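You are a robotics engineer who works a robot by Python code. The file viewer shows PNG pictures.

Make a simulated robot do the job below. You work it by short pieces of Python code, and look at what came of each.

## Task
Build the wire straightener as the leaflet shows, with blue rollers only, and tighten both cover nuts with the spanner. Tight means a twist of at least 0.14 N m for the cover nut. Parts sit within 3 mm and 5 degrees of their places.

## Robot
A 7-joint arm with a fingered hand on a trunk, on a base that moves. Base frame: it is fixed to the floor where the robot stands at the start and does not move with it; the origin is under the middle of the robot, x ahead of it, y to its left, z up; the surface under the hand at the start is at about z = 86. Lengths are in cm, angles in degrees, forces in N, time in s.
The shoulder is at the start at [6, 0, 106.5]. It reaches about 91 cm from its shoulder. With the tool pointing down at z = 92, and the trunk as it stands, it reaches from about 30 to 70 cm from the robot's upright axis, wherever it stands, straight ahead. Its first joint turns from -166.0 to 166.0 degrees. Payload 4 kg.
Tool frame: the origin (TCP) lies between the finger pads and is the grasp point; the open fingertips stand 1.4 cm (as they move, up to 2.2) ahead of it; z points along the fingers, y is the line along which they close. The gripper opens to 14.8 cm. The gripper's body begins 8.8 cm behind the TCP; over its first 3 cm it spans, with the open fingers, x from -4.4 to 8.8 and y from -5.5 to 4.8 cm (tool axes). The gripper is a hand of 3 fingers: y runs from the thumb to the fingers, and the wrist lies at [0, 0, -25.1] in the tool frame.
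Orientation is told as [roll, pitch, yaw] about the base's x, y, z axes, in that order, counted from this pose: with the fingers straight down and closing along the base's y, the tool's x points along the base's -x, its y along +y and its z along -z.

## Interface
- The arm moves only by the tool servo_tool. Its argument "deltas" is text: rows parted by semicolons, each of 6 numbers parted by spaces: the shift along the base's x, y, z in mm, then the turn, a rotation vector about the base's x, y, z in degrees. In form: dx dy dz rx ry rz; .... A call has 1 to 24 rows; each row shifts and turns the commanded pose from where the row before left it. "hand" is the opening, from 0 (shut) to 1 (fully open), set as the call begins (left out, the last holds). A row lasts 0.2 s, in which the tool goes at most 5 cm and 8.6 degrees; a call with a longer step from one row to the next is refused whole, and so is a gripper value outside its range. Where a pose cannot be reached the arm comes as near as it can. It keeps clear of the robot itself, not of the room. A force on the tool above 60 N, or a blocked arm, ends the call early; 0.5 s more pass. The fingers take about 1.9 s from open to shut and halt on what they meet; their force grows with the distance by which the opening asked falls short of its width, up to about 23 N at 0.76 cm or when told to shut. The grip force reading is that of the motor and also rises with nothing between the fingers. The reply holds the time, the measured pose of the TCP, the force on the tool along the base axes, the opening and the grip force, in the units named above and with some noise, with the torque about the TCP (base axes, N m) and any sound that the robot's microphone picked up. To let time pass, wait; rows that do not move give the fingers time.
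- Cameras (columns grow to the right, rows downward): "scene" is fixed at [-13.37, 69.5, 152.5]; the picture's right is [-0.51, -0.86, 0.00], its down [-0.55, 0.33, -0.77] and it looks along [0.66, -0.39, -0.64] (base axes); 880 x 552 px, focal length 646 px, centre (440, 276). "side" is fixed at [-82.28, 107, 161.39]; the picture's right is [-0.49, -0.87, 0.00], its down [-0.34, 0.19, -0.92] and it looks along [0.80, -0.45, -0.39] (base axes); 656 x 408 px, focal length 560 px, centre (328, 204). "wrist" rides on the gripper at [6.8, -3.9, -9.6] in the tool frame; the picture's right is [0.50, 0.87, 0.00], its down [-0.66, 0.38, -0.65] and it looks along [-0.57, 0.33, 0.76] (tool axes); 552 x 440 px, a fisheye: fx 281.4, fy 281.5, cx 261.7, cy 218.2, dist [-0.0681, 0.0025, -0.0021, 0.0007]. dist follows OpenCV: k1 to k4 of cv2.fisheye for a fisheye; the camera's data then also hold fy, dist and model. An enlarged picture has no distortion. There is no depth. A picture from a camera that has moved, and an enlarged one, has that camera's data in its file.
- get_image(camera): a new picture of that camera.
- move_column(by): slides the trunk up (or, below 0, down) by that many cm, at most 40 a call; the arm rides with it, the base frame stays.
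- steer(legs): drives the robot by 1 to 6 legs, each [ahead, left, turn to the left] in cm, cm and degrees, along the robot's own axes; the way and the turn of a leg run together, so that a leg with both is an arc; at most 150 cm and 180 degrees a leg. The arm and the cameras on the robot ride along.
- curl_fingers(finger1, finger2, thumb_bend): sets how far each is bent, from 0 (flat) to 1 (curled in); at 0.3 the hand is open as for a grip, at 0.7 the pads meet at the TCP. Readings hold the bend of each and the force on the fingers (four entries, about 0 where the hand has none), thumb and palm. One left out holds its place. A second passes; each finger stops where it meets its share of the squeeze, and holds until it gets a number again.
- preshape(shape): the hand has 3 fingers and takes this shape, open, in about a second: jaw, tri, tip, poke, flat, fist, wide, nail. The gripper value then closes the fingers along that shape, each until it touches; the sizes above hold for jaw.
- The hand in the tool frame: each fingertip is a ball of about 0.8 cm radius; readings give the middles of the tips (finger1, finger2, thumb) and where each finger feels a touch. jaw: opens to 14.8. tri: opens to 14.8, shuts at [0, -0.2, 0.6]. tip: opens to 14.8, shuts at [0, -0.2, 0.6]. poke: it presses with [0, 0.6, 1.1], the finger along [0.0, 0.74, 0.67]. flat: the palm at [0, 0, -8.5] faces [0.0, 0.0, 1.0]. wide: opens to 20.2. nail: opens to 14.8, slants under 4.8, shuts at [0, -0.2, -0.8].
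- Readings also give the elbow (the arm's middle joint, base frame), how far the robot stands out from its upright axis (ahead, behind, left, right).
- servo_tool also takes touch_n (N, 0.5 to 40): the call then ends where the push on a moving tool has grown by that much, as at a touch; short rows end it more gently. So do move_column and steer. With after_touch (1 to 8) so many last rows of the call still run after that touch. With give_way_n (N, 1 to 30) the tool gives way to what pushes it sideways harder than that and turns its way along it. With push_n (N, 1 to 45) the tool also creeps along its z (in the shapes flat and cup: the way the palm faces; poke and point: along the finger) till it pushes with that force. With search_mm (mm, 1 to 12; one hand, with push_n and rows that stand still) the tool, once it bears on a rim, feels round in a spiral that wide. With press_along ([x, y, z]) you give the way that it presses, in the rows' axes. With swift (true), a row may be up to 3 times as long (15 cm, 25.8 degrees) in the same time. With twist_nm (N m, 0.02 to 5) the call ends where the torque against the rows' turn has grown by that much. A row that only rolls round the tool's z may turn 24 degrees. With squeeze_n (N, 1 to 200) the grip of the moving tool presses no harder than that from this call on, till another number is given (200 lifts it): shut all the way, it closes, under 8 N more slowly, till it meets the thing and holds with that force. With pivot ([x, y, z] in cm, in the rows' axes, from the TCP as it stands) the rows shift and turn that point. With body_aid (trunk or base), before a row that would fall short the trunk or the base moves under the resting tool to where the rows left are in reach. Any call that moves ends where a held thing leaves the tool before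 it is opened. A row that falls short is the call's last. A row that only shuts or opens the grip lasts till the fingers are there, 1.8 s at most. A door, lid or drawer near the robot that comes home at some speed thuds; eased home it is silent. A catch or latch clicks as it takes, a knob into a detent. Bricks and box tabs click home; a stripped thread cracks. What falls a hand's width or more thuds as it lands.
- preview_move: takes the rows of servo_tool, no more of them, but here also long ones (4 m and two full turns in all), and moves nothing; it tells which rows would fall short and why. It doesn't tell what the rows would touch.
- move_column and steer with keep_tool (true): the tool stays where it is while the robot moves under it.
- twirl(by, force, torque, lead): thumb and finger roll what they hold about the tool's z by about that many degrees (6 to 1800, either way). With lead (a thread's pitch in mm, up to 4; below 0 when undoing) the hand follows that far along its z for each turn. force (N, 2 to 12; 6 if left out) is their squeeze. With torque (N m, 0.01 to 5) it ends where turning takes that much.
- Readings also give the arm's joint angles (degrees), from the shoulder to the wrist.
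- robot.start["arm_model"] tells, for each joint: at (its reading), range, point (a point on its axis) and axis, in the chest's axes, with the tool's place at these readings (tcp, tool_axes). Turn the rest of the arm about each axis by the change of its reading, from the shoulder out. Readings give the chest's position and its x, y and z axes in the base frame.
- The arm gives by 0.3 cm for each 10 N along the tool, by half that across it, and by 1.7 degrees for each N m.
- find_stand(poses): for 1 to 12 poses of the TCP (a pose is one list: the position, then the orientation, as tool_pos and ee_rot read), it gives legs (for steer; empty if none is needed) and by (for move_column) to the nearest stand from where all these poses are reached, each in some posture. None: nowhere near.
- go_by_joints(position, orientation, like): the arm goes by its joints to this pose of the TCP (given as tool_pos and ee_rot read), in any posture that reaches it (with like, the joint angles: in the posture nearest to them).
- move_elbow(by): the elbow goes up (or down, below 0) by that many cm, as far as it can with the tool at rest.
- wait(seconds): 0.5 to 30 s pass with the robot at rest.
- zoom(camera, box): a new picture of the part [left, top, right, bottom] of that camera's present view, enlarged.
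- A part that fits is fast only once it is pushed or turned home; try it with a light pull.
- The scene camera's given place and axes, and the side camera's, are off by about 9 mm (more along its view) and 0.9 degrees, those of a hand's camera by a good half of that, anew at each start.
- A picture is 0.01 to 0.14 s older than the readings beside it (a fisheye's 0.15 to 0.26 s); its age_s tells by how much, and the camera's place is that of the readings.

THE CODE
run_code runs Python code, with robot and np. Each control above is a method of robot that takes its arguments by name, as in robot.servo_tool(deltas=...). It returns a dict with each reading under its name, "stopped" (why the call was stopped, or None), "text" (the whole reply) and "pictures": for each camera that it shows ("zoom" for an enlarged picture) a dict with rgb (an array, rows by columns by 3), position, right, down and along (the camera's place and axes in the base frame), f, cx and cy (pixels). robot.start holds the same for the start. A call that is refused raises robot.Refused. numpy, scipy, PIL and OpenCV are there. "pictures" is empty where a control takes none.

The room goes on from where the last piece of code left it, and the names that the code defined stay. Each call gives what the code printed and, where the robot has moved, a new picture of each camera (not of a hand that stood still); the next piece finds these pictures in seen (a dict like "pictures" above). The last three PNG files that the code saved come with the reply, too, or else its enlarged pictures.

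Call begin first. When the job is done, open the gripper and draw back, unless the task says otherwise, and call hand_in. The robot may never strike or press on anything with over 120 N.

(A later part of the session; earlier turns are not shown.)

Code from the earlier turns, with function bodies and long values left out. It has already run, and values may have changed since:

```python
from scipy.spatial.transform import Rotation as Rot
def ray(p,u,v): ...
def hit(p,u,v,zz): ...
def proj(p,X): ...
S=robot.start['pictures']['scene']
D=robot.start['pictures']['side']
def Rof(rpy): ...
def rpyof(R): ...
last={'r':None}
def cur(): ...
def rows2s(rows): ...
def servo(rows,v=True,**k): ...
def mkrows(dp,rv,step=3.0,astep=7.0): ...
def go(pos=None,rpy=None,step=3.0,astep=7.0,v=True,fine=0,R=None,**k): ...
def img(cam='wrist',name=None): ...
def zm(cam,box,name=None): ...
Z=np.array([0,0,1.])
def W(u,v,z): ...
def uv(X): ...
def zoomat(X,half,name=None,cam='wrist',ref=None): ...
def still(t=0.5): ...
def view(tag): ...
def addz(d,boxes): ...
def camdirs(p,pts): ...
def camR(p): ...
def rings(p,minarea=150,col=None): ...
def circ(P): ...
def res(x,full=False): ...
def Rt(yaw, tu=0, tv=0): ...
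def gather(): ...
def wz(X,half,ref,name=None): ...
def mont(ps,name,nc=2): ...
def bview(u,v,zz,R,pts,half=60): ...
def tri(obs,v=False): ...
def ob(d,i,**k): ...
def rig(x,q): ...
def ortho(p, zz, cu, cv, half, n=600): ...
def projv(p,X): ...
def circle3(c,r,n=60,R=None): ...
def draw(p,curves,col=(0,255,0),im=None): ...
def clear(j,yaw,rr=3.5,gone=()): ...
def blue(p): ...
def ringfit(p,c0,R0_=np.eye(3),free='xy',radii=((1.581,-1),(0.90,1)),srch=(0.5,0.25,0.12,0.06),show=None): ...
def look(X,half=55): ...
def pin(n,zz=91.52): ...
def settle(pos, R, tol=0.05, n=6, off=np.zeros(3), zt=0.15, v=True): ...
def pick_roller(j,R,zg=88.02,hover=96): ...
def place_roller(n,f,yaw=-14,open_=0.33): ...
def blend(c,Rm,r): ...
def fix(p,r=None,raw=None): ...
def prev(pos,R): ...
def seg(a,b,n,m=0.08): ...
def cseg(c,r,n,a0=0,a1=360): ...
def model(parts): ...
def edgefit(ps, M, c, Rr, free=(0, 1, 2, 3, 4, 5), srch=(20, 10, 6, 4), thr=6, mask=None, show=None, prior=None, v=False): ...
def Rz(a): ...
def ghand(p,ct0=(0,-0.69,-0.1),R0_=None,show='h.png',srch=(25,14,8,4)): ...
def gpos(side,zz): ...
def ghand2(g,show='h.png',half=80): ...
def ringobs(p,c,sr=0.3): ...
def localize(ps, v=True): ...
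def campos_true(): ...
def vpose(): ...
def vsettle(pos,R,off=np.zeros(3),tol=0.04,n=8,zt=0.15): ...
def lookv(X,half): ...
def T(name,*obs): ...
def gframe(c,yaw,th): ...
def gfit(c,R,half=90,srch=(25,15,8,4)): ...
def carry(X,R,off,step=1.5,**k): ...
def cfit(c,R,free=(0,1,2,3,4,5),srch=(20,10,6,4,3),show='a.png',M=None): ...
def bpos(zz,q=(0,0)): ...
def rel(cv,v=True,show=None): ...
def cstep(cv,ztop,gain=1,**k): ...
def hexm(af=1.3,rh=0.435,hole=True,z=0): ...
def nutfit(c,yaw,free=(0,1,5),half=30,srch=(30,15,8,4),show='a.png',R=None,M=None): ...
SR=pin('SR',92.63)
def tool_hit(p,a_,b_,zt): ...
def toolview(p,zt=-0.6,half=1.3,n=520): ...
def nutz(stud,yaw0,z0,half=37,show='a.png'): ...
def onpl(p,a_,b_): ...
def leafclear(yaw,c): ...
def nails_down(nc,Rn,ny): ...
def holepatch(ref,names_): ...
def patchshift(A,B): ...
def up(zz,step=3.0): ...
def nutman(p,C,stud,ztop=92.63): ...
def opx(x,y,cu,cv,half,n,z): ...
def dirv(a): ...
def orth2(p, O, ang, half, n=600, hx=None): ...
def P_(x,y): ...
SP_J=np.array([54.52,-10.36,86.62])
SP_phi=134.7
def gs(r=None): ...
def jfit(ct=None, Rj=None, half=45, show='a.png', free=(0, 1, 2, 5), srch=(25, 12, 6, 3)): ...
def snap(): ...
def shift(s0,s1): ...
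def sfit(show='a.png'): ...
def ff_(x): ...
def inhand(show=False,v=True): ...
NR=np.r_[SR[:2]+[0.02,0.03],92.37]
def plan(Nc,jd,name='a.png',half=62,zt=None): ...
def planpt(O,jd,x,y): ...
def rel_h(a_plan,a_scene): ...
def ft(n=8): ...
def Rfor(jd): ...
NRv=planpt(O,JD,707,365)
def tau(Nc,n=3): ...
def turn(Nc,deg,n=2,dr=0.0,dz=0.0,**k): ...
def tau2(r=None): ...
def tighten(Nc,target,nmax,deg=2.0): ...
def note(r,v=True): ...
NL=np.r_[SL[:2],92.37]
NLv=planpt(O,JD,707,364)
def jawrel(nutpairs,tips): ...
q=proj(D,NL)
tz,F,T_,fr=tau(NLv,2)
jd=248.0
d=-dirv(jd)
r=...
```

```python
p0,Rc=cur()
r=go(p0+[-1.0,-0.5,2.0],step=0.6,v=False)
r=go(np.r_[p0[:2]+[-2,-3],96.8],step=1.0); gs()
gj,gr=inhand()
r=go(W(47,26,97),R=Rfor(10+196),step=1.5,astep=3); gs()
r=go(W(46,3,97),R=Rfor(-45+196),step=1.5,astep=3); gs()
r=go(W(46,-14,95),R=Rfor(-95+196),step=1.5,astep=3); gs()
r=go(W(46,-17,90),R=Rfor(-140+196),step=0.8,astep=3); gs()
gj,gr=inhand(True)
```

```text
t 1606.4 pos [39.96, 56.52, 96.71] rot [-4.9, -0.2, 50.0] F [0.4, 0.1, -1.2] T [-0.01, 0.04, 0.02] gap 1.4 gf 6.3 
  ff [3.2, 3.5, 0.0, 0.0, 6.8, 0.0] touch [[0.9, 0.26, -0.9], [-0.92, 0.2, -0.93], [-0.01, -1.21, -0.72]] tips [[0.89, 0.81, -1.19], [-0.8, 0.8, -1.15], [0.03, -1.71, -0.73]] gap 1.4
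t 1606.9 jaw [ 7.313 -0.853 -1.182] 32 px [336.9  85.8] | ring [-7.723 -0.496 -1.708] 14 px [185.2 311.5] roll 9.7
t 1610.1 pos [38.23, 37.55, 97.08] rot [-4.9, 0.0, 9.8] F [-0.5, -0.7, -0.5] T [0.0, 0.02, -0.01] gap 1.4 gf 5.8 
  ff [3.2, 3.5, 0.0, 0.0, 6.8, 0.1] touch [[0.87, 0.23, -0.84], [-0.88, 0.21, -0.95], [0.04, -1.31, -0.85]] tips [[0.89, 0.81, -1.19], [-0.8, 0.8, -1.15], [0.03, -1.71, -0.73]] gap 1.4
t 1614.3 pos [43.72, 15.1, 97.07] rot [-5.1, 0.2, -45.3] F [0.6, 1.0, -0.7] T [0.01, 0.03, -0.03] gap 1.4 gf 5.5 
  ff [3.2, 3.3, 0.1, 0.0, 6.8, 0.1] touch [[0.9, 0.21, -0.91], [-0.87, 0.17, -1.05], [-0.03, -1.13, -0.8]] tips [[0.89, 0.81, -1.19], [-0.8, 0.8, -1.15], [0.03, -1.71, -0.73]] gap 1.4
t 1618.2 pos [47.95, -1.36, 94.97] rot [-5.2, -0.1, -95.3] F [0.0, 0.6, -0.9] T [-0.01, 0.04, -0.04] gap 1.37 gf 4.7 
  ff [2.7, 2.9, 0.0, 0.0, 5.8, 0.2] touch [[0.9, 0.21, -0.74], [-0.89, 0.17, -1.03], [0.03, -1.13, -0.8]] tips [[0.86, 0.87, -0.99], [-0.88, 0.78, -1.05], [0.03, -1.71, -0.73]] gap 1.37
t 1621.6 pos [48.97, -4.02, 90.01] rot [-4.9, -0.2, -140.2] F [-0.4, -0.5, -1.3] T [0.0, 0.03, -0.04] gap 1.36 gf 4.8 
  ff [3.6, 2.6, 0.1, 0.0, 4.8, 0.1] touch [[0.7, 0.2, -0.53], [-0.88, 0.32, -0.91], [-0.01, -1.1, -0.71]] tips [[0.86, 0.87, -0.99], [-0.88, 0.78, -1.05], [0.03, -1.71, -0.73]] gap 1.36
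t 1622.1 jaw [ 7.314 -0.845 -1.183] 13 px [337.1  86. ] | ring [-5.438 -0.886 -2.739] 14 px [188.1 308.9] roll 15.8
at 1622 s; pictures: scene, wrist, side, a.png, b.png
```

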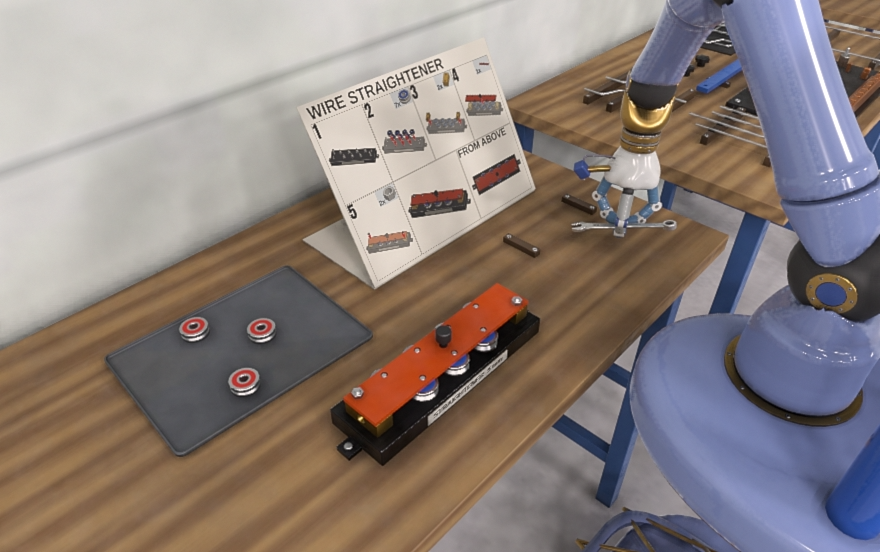

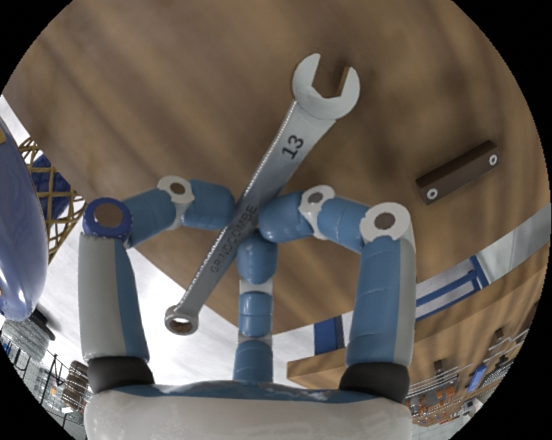

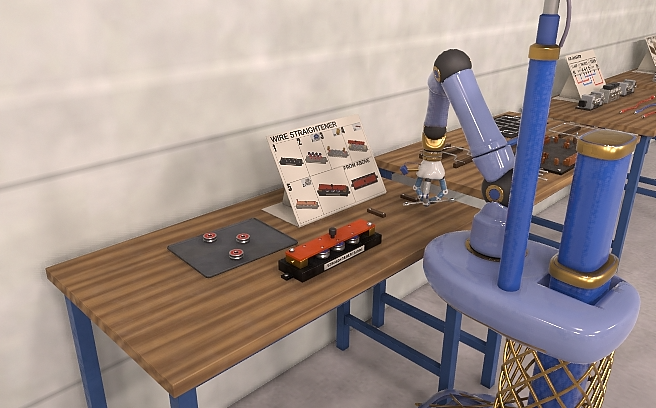

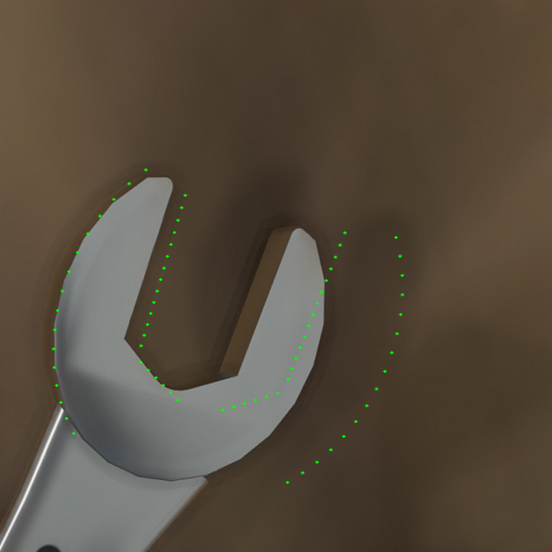

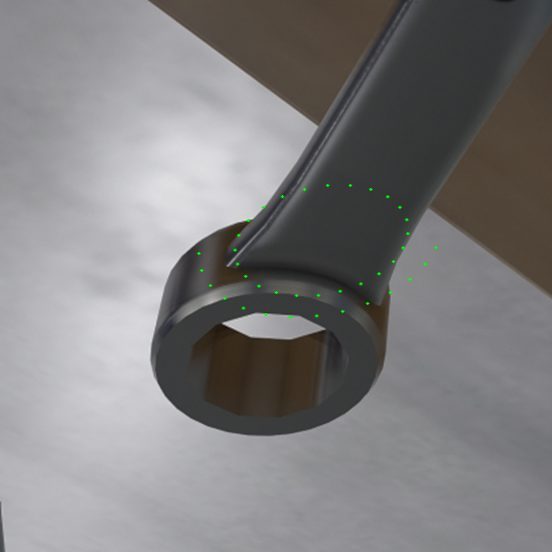

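```python
p0,Rc=cur()
r=go(np.r_[p0[:2],87.7],R=Rt(-140.2),step=0.5,astep=1.5); gs()
print(r['force'])
q=proj(S,cur()[0]); zm('scene',[q[0]-65,q[1]-25,q[0]+65,q[1]+55],'b.png')
q=proj(D,cur()[0]); zm('side',[q[0]-40,q[1]-20,q[0]+40,q[1]+30],'c.png');
```

```text
t 1623.4 pos [48.79, -3.98, 87.65] rot [-0.5, 0.2, -140.2] F [0.8, 0.7, -1.3] T [0.0, -0.03, 0.0] gap 1.36 gf 4.6 
  ff [3.7, 2.6, 0.1, 0.0, 5.0, 0.1] touch [[0.74, 0.12, -0.47], [-0.89, 0.17, -1.03], [0.01, -1.04, -0.71]] tips [[0.86, 0.87, -0.99], [-0.88, 0.78, -1.05], [0.03, -1.71, -0.73]] gap 1.36
[0.8, 0.7, -1.3]
at 1623 s; pictures: scene, wrist, side, b.png, c.png
```

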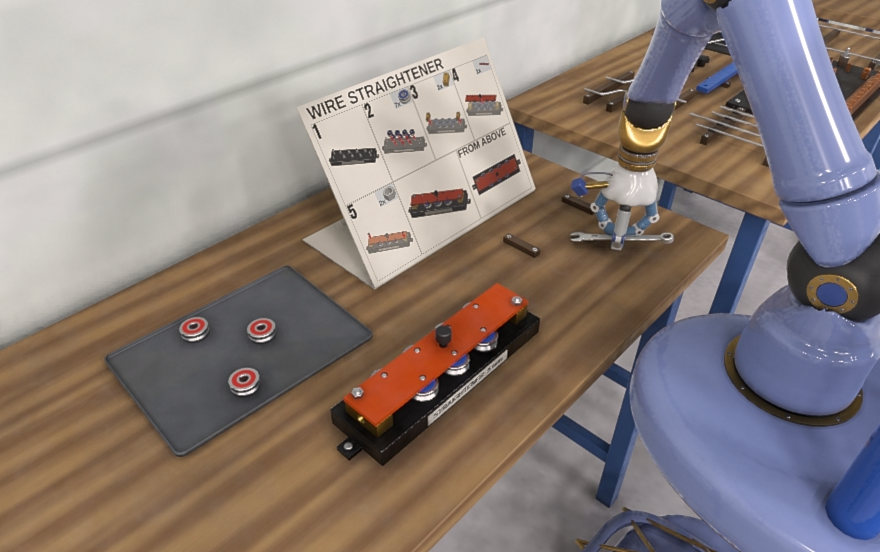

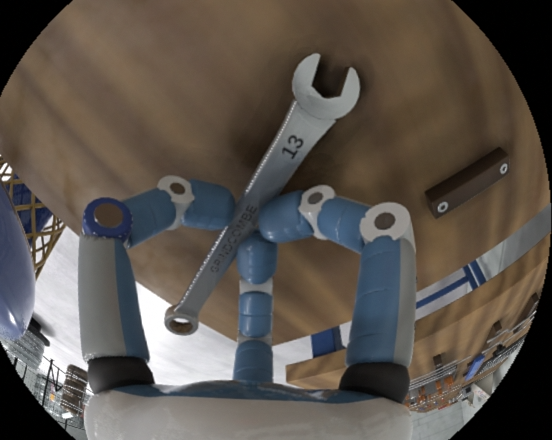

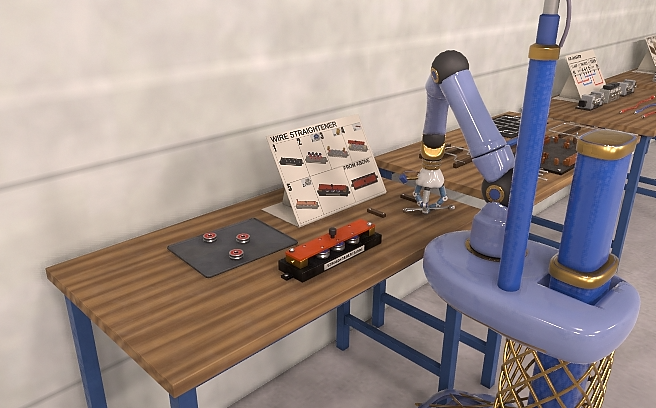

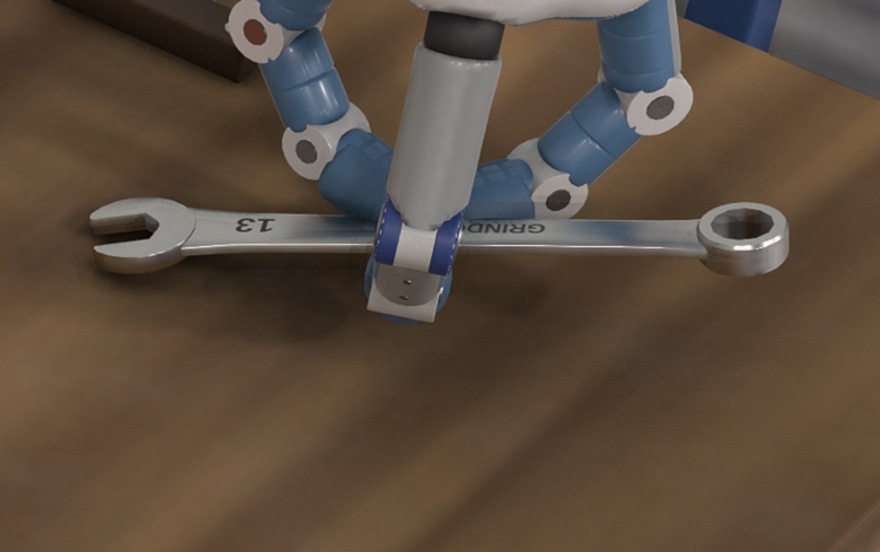

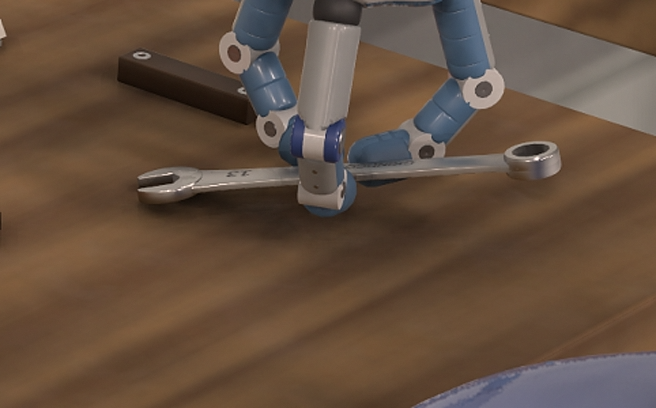

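```python
def Rp(yaw,pitch): return Rot.from_rotvec(-pitch*np.cross(Z,dirv(yaw+180)),degrees=True).as_matrix()@Rt(yaw)
GP=SP_J+7.35*dirv(SP_phi); tp=GP+0.5*dirv(SP_phi+90)
p0,_=cur()
r=go(np.r_[p0[:2],87.6],R=Rp(-140.2,7),astep=1.5); gs()
r=go(np.r_[tp[:2],87.6],R=Rp(-185,7),astep=3,step=0.5); gs()
r=go(np.r_[tp[:2],87.6],R=Rp(SP_phi-1,7),astep=3,step=0.5); gs()
r=servo([[0,0,-1,0,0,0]]*18,touch_n=2.0); gs()
q=proj(S,cur()[0]); zm('scene',[q[0]-65,q[1]-25,q[0]+65,q[1]+55],'b.png')
q=proj(D,cur()[0]); zm('side',[q[0]-40,q[1]-20,q[0]+40,q[1]+30],'c.png');
```

```text
t 1624.9 pos [48.84, -3.95, 87.61] rot [0.7, 7.0, -140.5] F [-1.1, -0.1, -0.4] T [-0.01, -0.01, -0.02] gap 1.36 gf 4.3 
  ff [3.5, 2.6, 0.1, 0.1, 4.9, 0.0] touch [[0.7, 0.19, -0.51], [-0.94, 0.17, -0.97], [0.02, -1.1, -0.69]] tips [[0.86, 0.87, -0.99], [-0.88, 0.78, -1.05], [0.03, -1.71, -0.73]] gap 1.36
t 1628.5 pos [49.09, -5.42, 87.72] rot [0.0, 6.8, 175.3] F [0.0, 0.2, -0.8] T [-0.04, -0.01, -0.06] gap 1.4 gf 5.7 
  ff [4.1, 2.9, 0.0, 0.0, 5.8, 0.0] touch [[0.65, 0.29, -0.43], [-0.9, 0.22, -0.96], [0.02, -1.1, -0.68]] tips [[0.86, 0.87, -0.99], [-0.93, 0.92, -1.03], [0.03, -1.71, -0.73]] gap 1.4
t 1631.8 pos [48.86, -5.43, 87.38] rot [-0.2, 7.0, 133.6] F [-0.4, 0.5, -0.9] T [0.0, 0.03, 0.0] gap 1.41 gf 6.2 
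  ff [5.3, 2.6, 0.0, 0.1, 5.8, 0.0] touch [[0.65, 0.13, -0.49], [-0.89, 0.15, -0.98], [0.07, -1.01, -0.67]] tips [[0.86, 0.87, -0.99], [-0.95, 0.77, -1.02], [0.03, -1.71, -0.73]] gap 1.41
EXTRA {'stopped in row 17': "the force on the tool changed by as much as was asked; the commanded pose now lies on the row's line, as far along as the tool got"}
t 1635.7 pos [48.92, -5.45, 86.08] rot [-0.2, 7.0, 133.6] F [-0.6, 1.2, -0.9] T [-0.03, -0.01, 0.0] gap 1.41 gf 7.2 STOP:stopped in row 17: the force on the tool changed by as much as was asked; the commanded pose now lies on the row's line, as far along as the tool got
  ff [5.7, 3.5, 0.0, 0.1, 7.3, 0.0] touch [[0.78, 0.15, -0.53], [-0.91, 0.21, -0.95], [0.03, -1.12, -0.69]] tips [[0.86, 0.87, -0.99], [-0.95, 0.77, -1.02], [0.06, -1.69, -0.89]] gap 1.41
at 1636 s; pictures: scene, wrist, side, b.png, c.png
```

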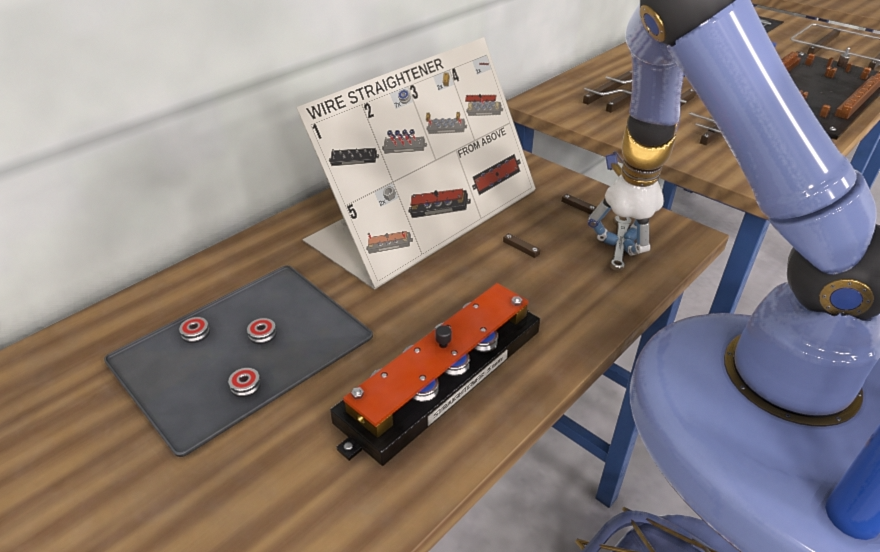

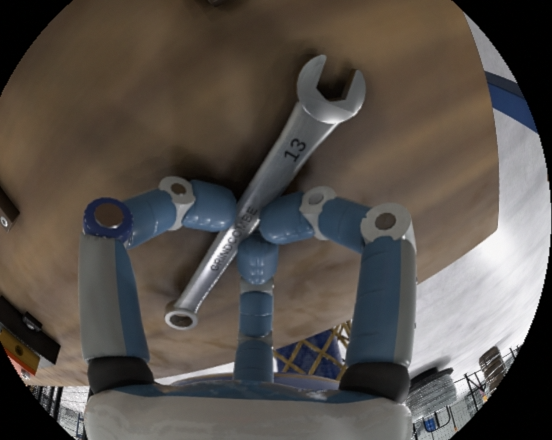

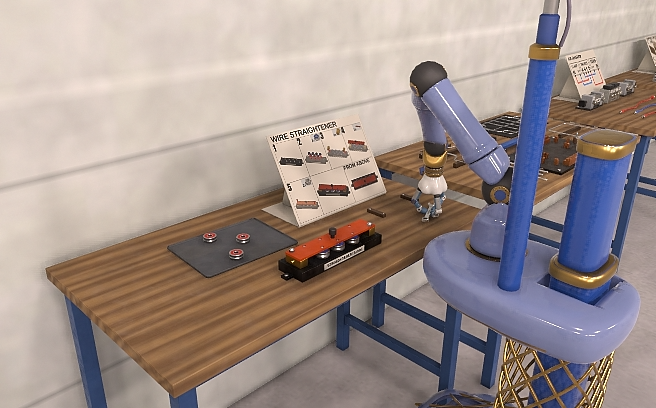

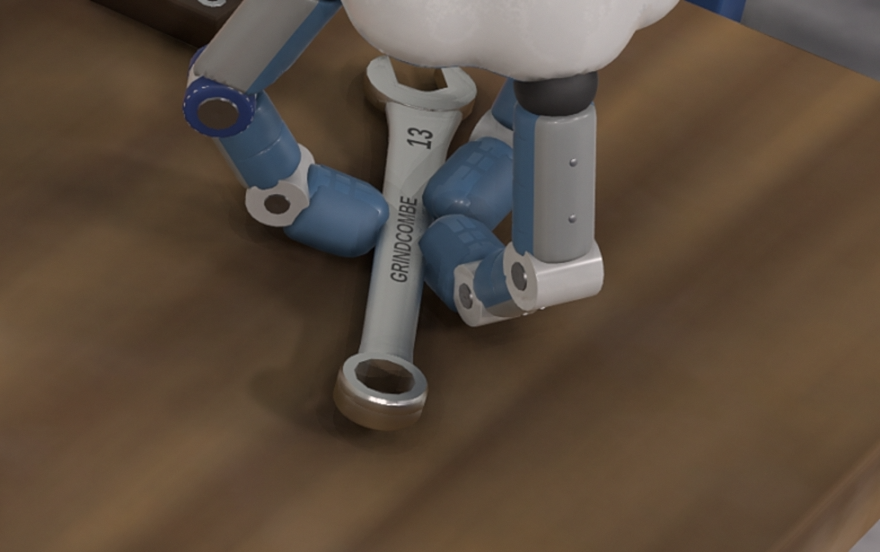

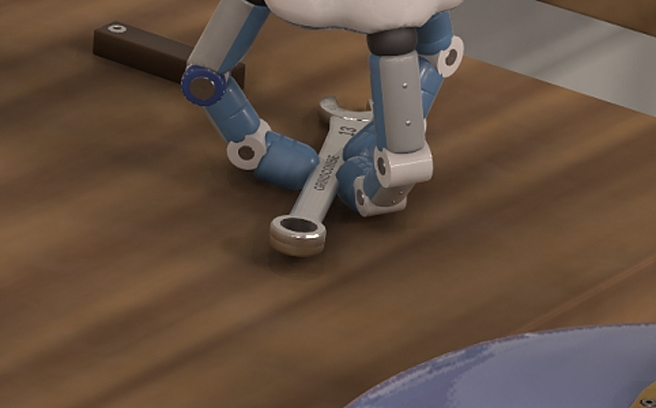

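```python
r=servo([[0,0,0.5,0,0,0]]*2+[[0]*6]*3,hand=0.22); gs()
r=servo([[0,0,2,0,0,0]]*3+[[0,0,6,0,0,0]]*4); gs()
r=go(np.r_[tp[:2],90],R=Rt(SP_phi),hand=0.4)
p0,Rc=cur(); g=jfit(Rc.T@(SP_J-p0),Rc.T@Rz(SP_phi+195),half=45,free=(0,1,5),srch=(40,25,12,6,3))
print('jaw moved',g['c']-SP_J,'turned',g['yaw']-(SP_phi+195-360))
ps=zm('scene',[580,200,680,290],'b.png')
```

```text
t 1637.6 pos [48.97, -5.52, 86.16] rot [-0.1, 6.9, 133.6] F [0.5, -0.72, 2.06] T [0.05, 0.08, 0.02] gap 3.37 gf 0.0 
  ff [0.0, 2.8, 0.1, 0.0, 0.0, 0.0] touch [None, [-2.23, 1.18, -0.11], None] tips [[2.18, 1.17, -0.78], [-2.24, 1.28, -0.75], [-0.05, -2.52, -0.81]] gap 3.37
t 1639.3 pos [48.83, -5.59, 89.17] rot [-0.2, 7.0, 133.6] F [-0.7, -0.4, -0.3] T [0.02, -0.02, -0.01] gap 3.32 gf 0.1 
  ff [0.0, 0.0, 0.0, 0.1, 0.0, 0.0] touch None tips [[2.18, 1.17, -0.78], [-2.09, 1.21, -0.87], [-0.05, -2.52, -0.81]] gap 3.32
t 1640.2 pos [49.04, -5.4, 90.02] rot [-0.1, 0.0, 134.6] F [-0.1, -0.5, 0.8] T [0.01, -0.01, 0.0] gap 5.66 gf 0.0 
jaw [ 54.252 -10.3    86.619] yaw -32.2 ct [ 7.13  -0.268  3.4  ] inl 62 71
jaw moved [-0.268  0.06  -0.001] turned -1.8576477485154257
at 1641 s; pictures: scene, wrist, side, a.png, b.png
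```

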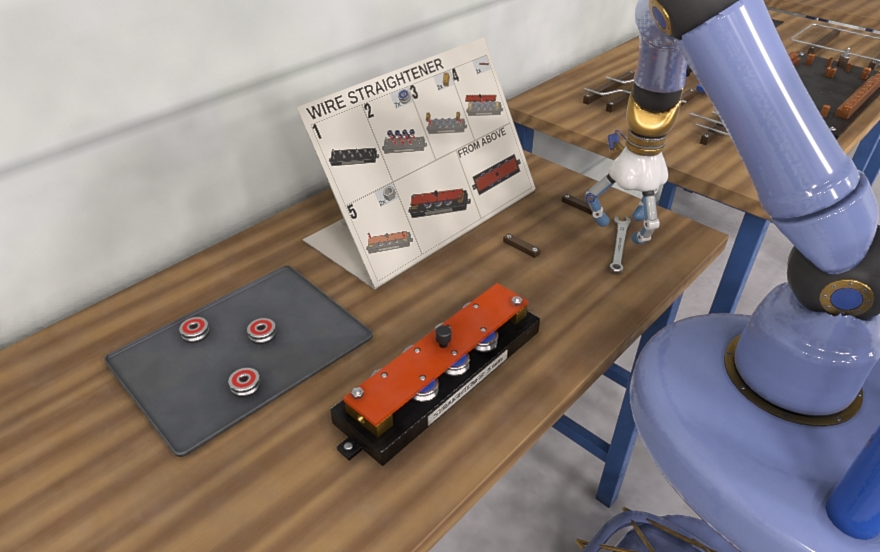

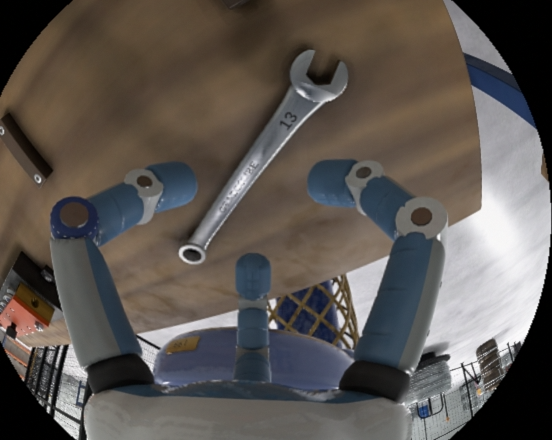

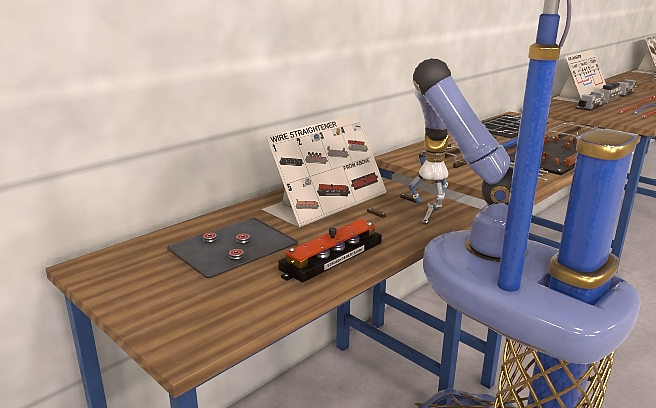

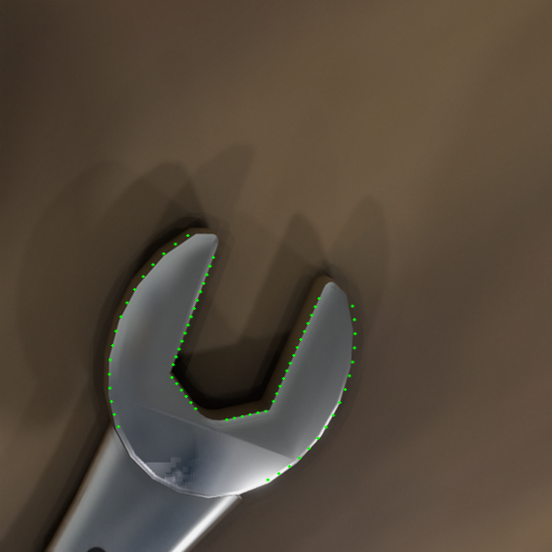

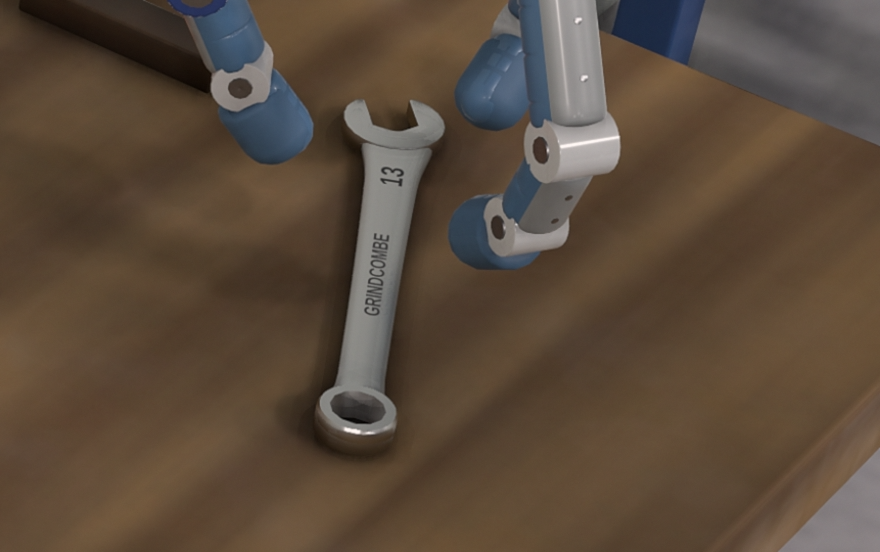

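```python
up(101)
r=servo([[0]*6]*4,hand=0.8,squeeze_n=200,v=False)
go(R=Rt(-140),v=False); go(W(46,3,101),R=Rt(-85),v=False)
go(np.r_[SR[:2]+[1.5,-5.5],98.5],R=Rt(-85))
r=still(0.5); ref=img('wrist'); p=wz(NR,37,ref); a=orth2(p,NRv,61.0,1.5,500)
go(W(47,20,102),R=Rt(-45),v=False)
go(W(49,33,99.5),R=Rt(-60))
r=still(0.5); ref=img('wrist'); p=wz(NL,37,ref); b=orth2(p,NLv,68.9,1.5,500)
mont([a,b],'a.png',2)
go(W(44,26,106),R=Rt(-15))
go(W(42,-2,108),R=Rt(-30))
zm('scene',[315,270,555,470],'b.png'); zm('scene',[290,30,545,290],'c.png');
```

```text
t 1650.0 pos [42.5, 18.27, 98.44] rot [0.0, 0.1, -85.3] F [0.5, 0.0, 0.0] T [0.02, 0.01, 0.0] gap 11.71 gf 0.1 
t 1653.5 pos [38.24, 45.04, 99.55] rot [0.2, -0.1, -60.1] F [-0.7, 0.6, 0.9] T [0.0, 0.01, -0.02] gap 11.71 gf 0.1 
t 1655.8 pos [35.46, 36.8, 106.22] rot [-0.1, 0.0, -14.6] F [0.0, 0.0, 0.8] T [0.01, 0.02, 0.03] gap 11.71 gf 0.2 
t 1658.4 pos [41.02, 9.19, 107.78] rot [0.0, -0.1, -30.2] F [0.3, 0.1, -0.2] T [0.02, 0.02, 0.01] gap 11.71 gf 0.0
at 1658 s; pictures: scene, wrist, side, a.png, b.png, c.png
```

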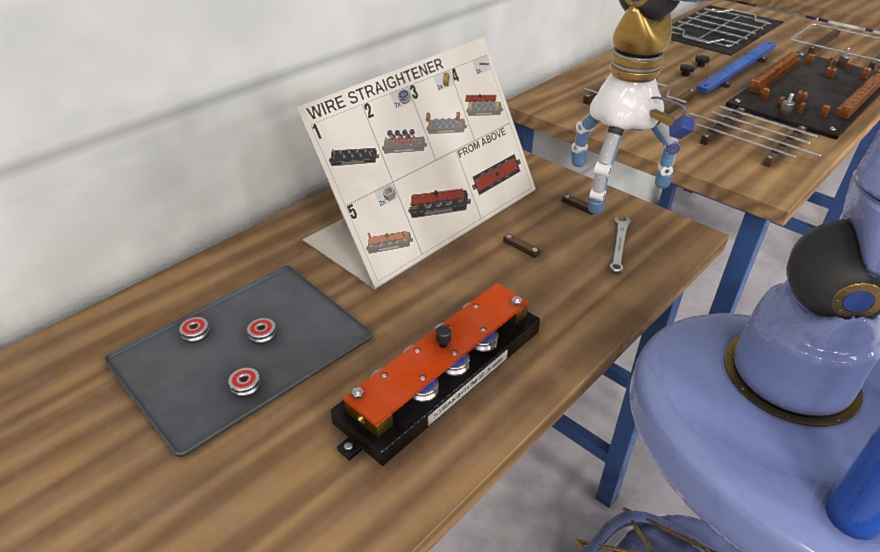

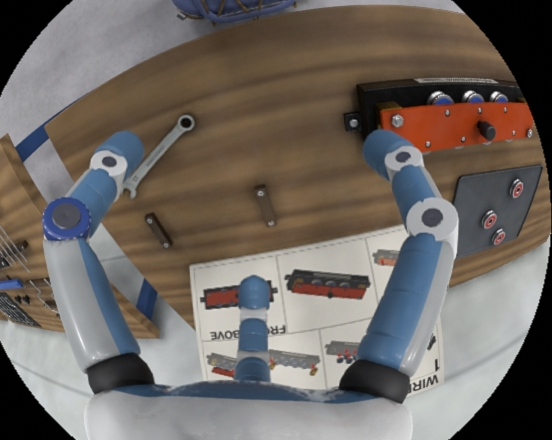

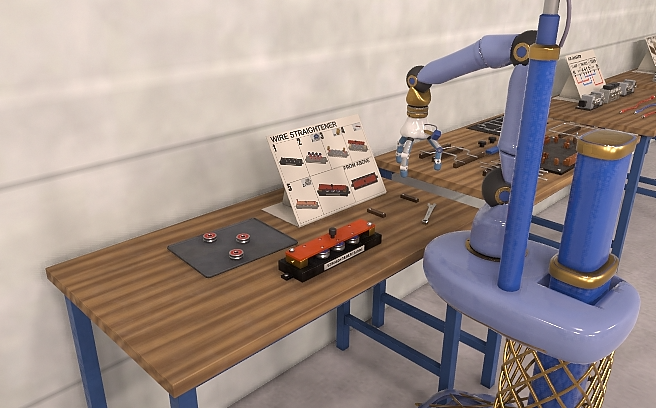

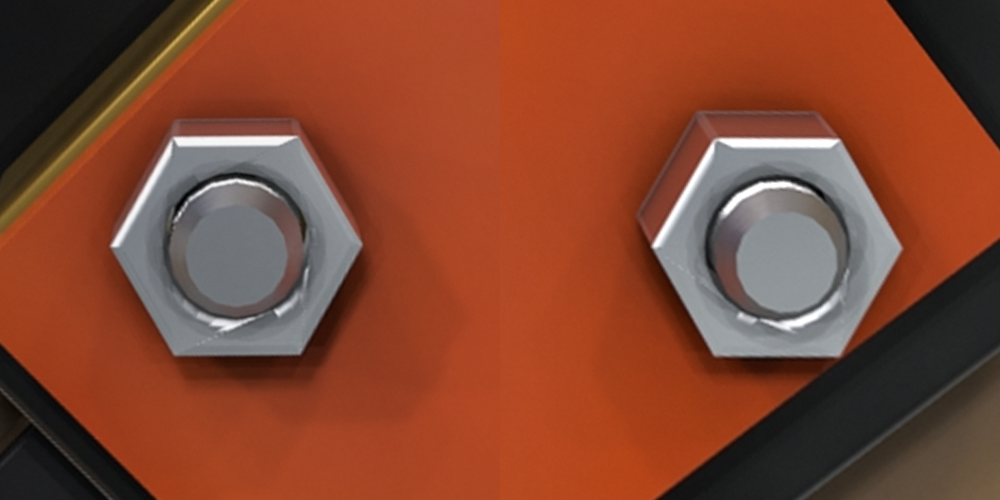

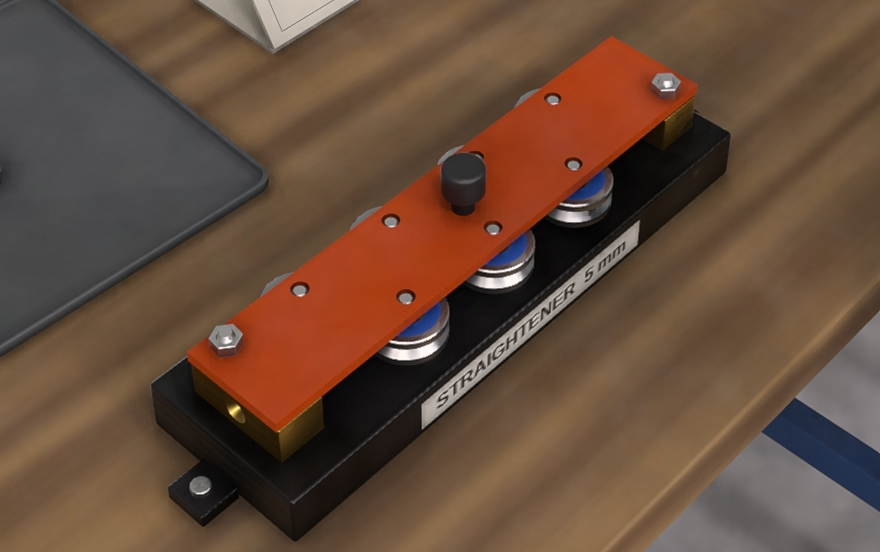

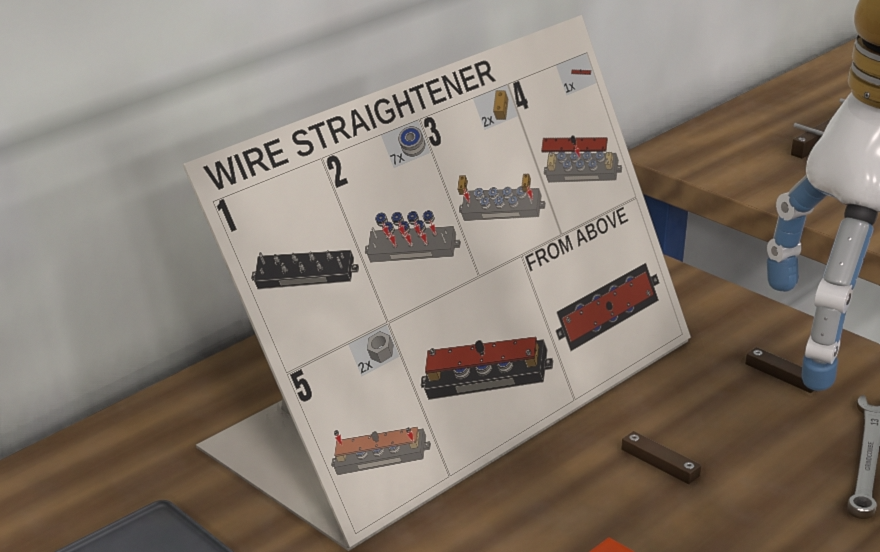

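Request:
hand_in()

```text
Handed in.
```

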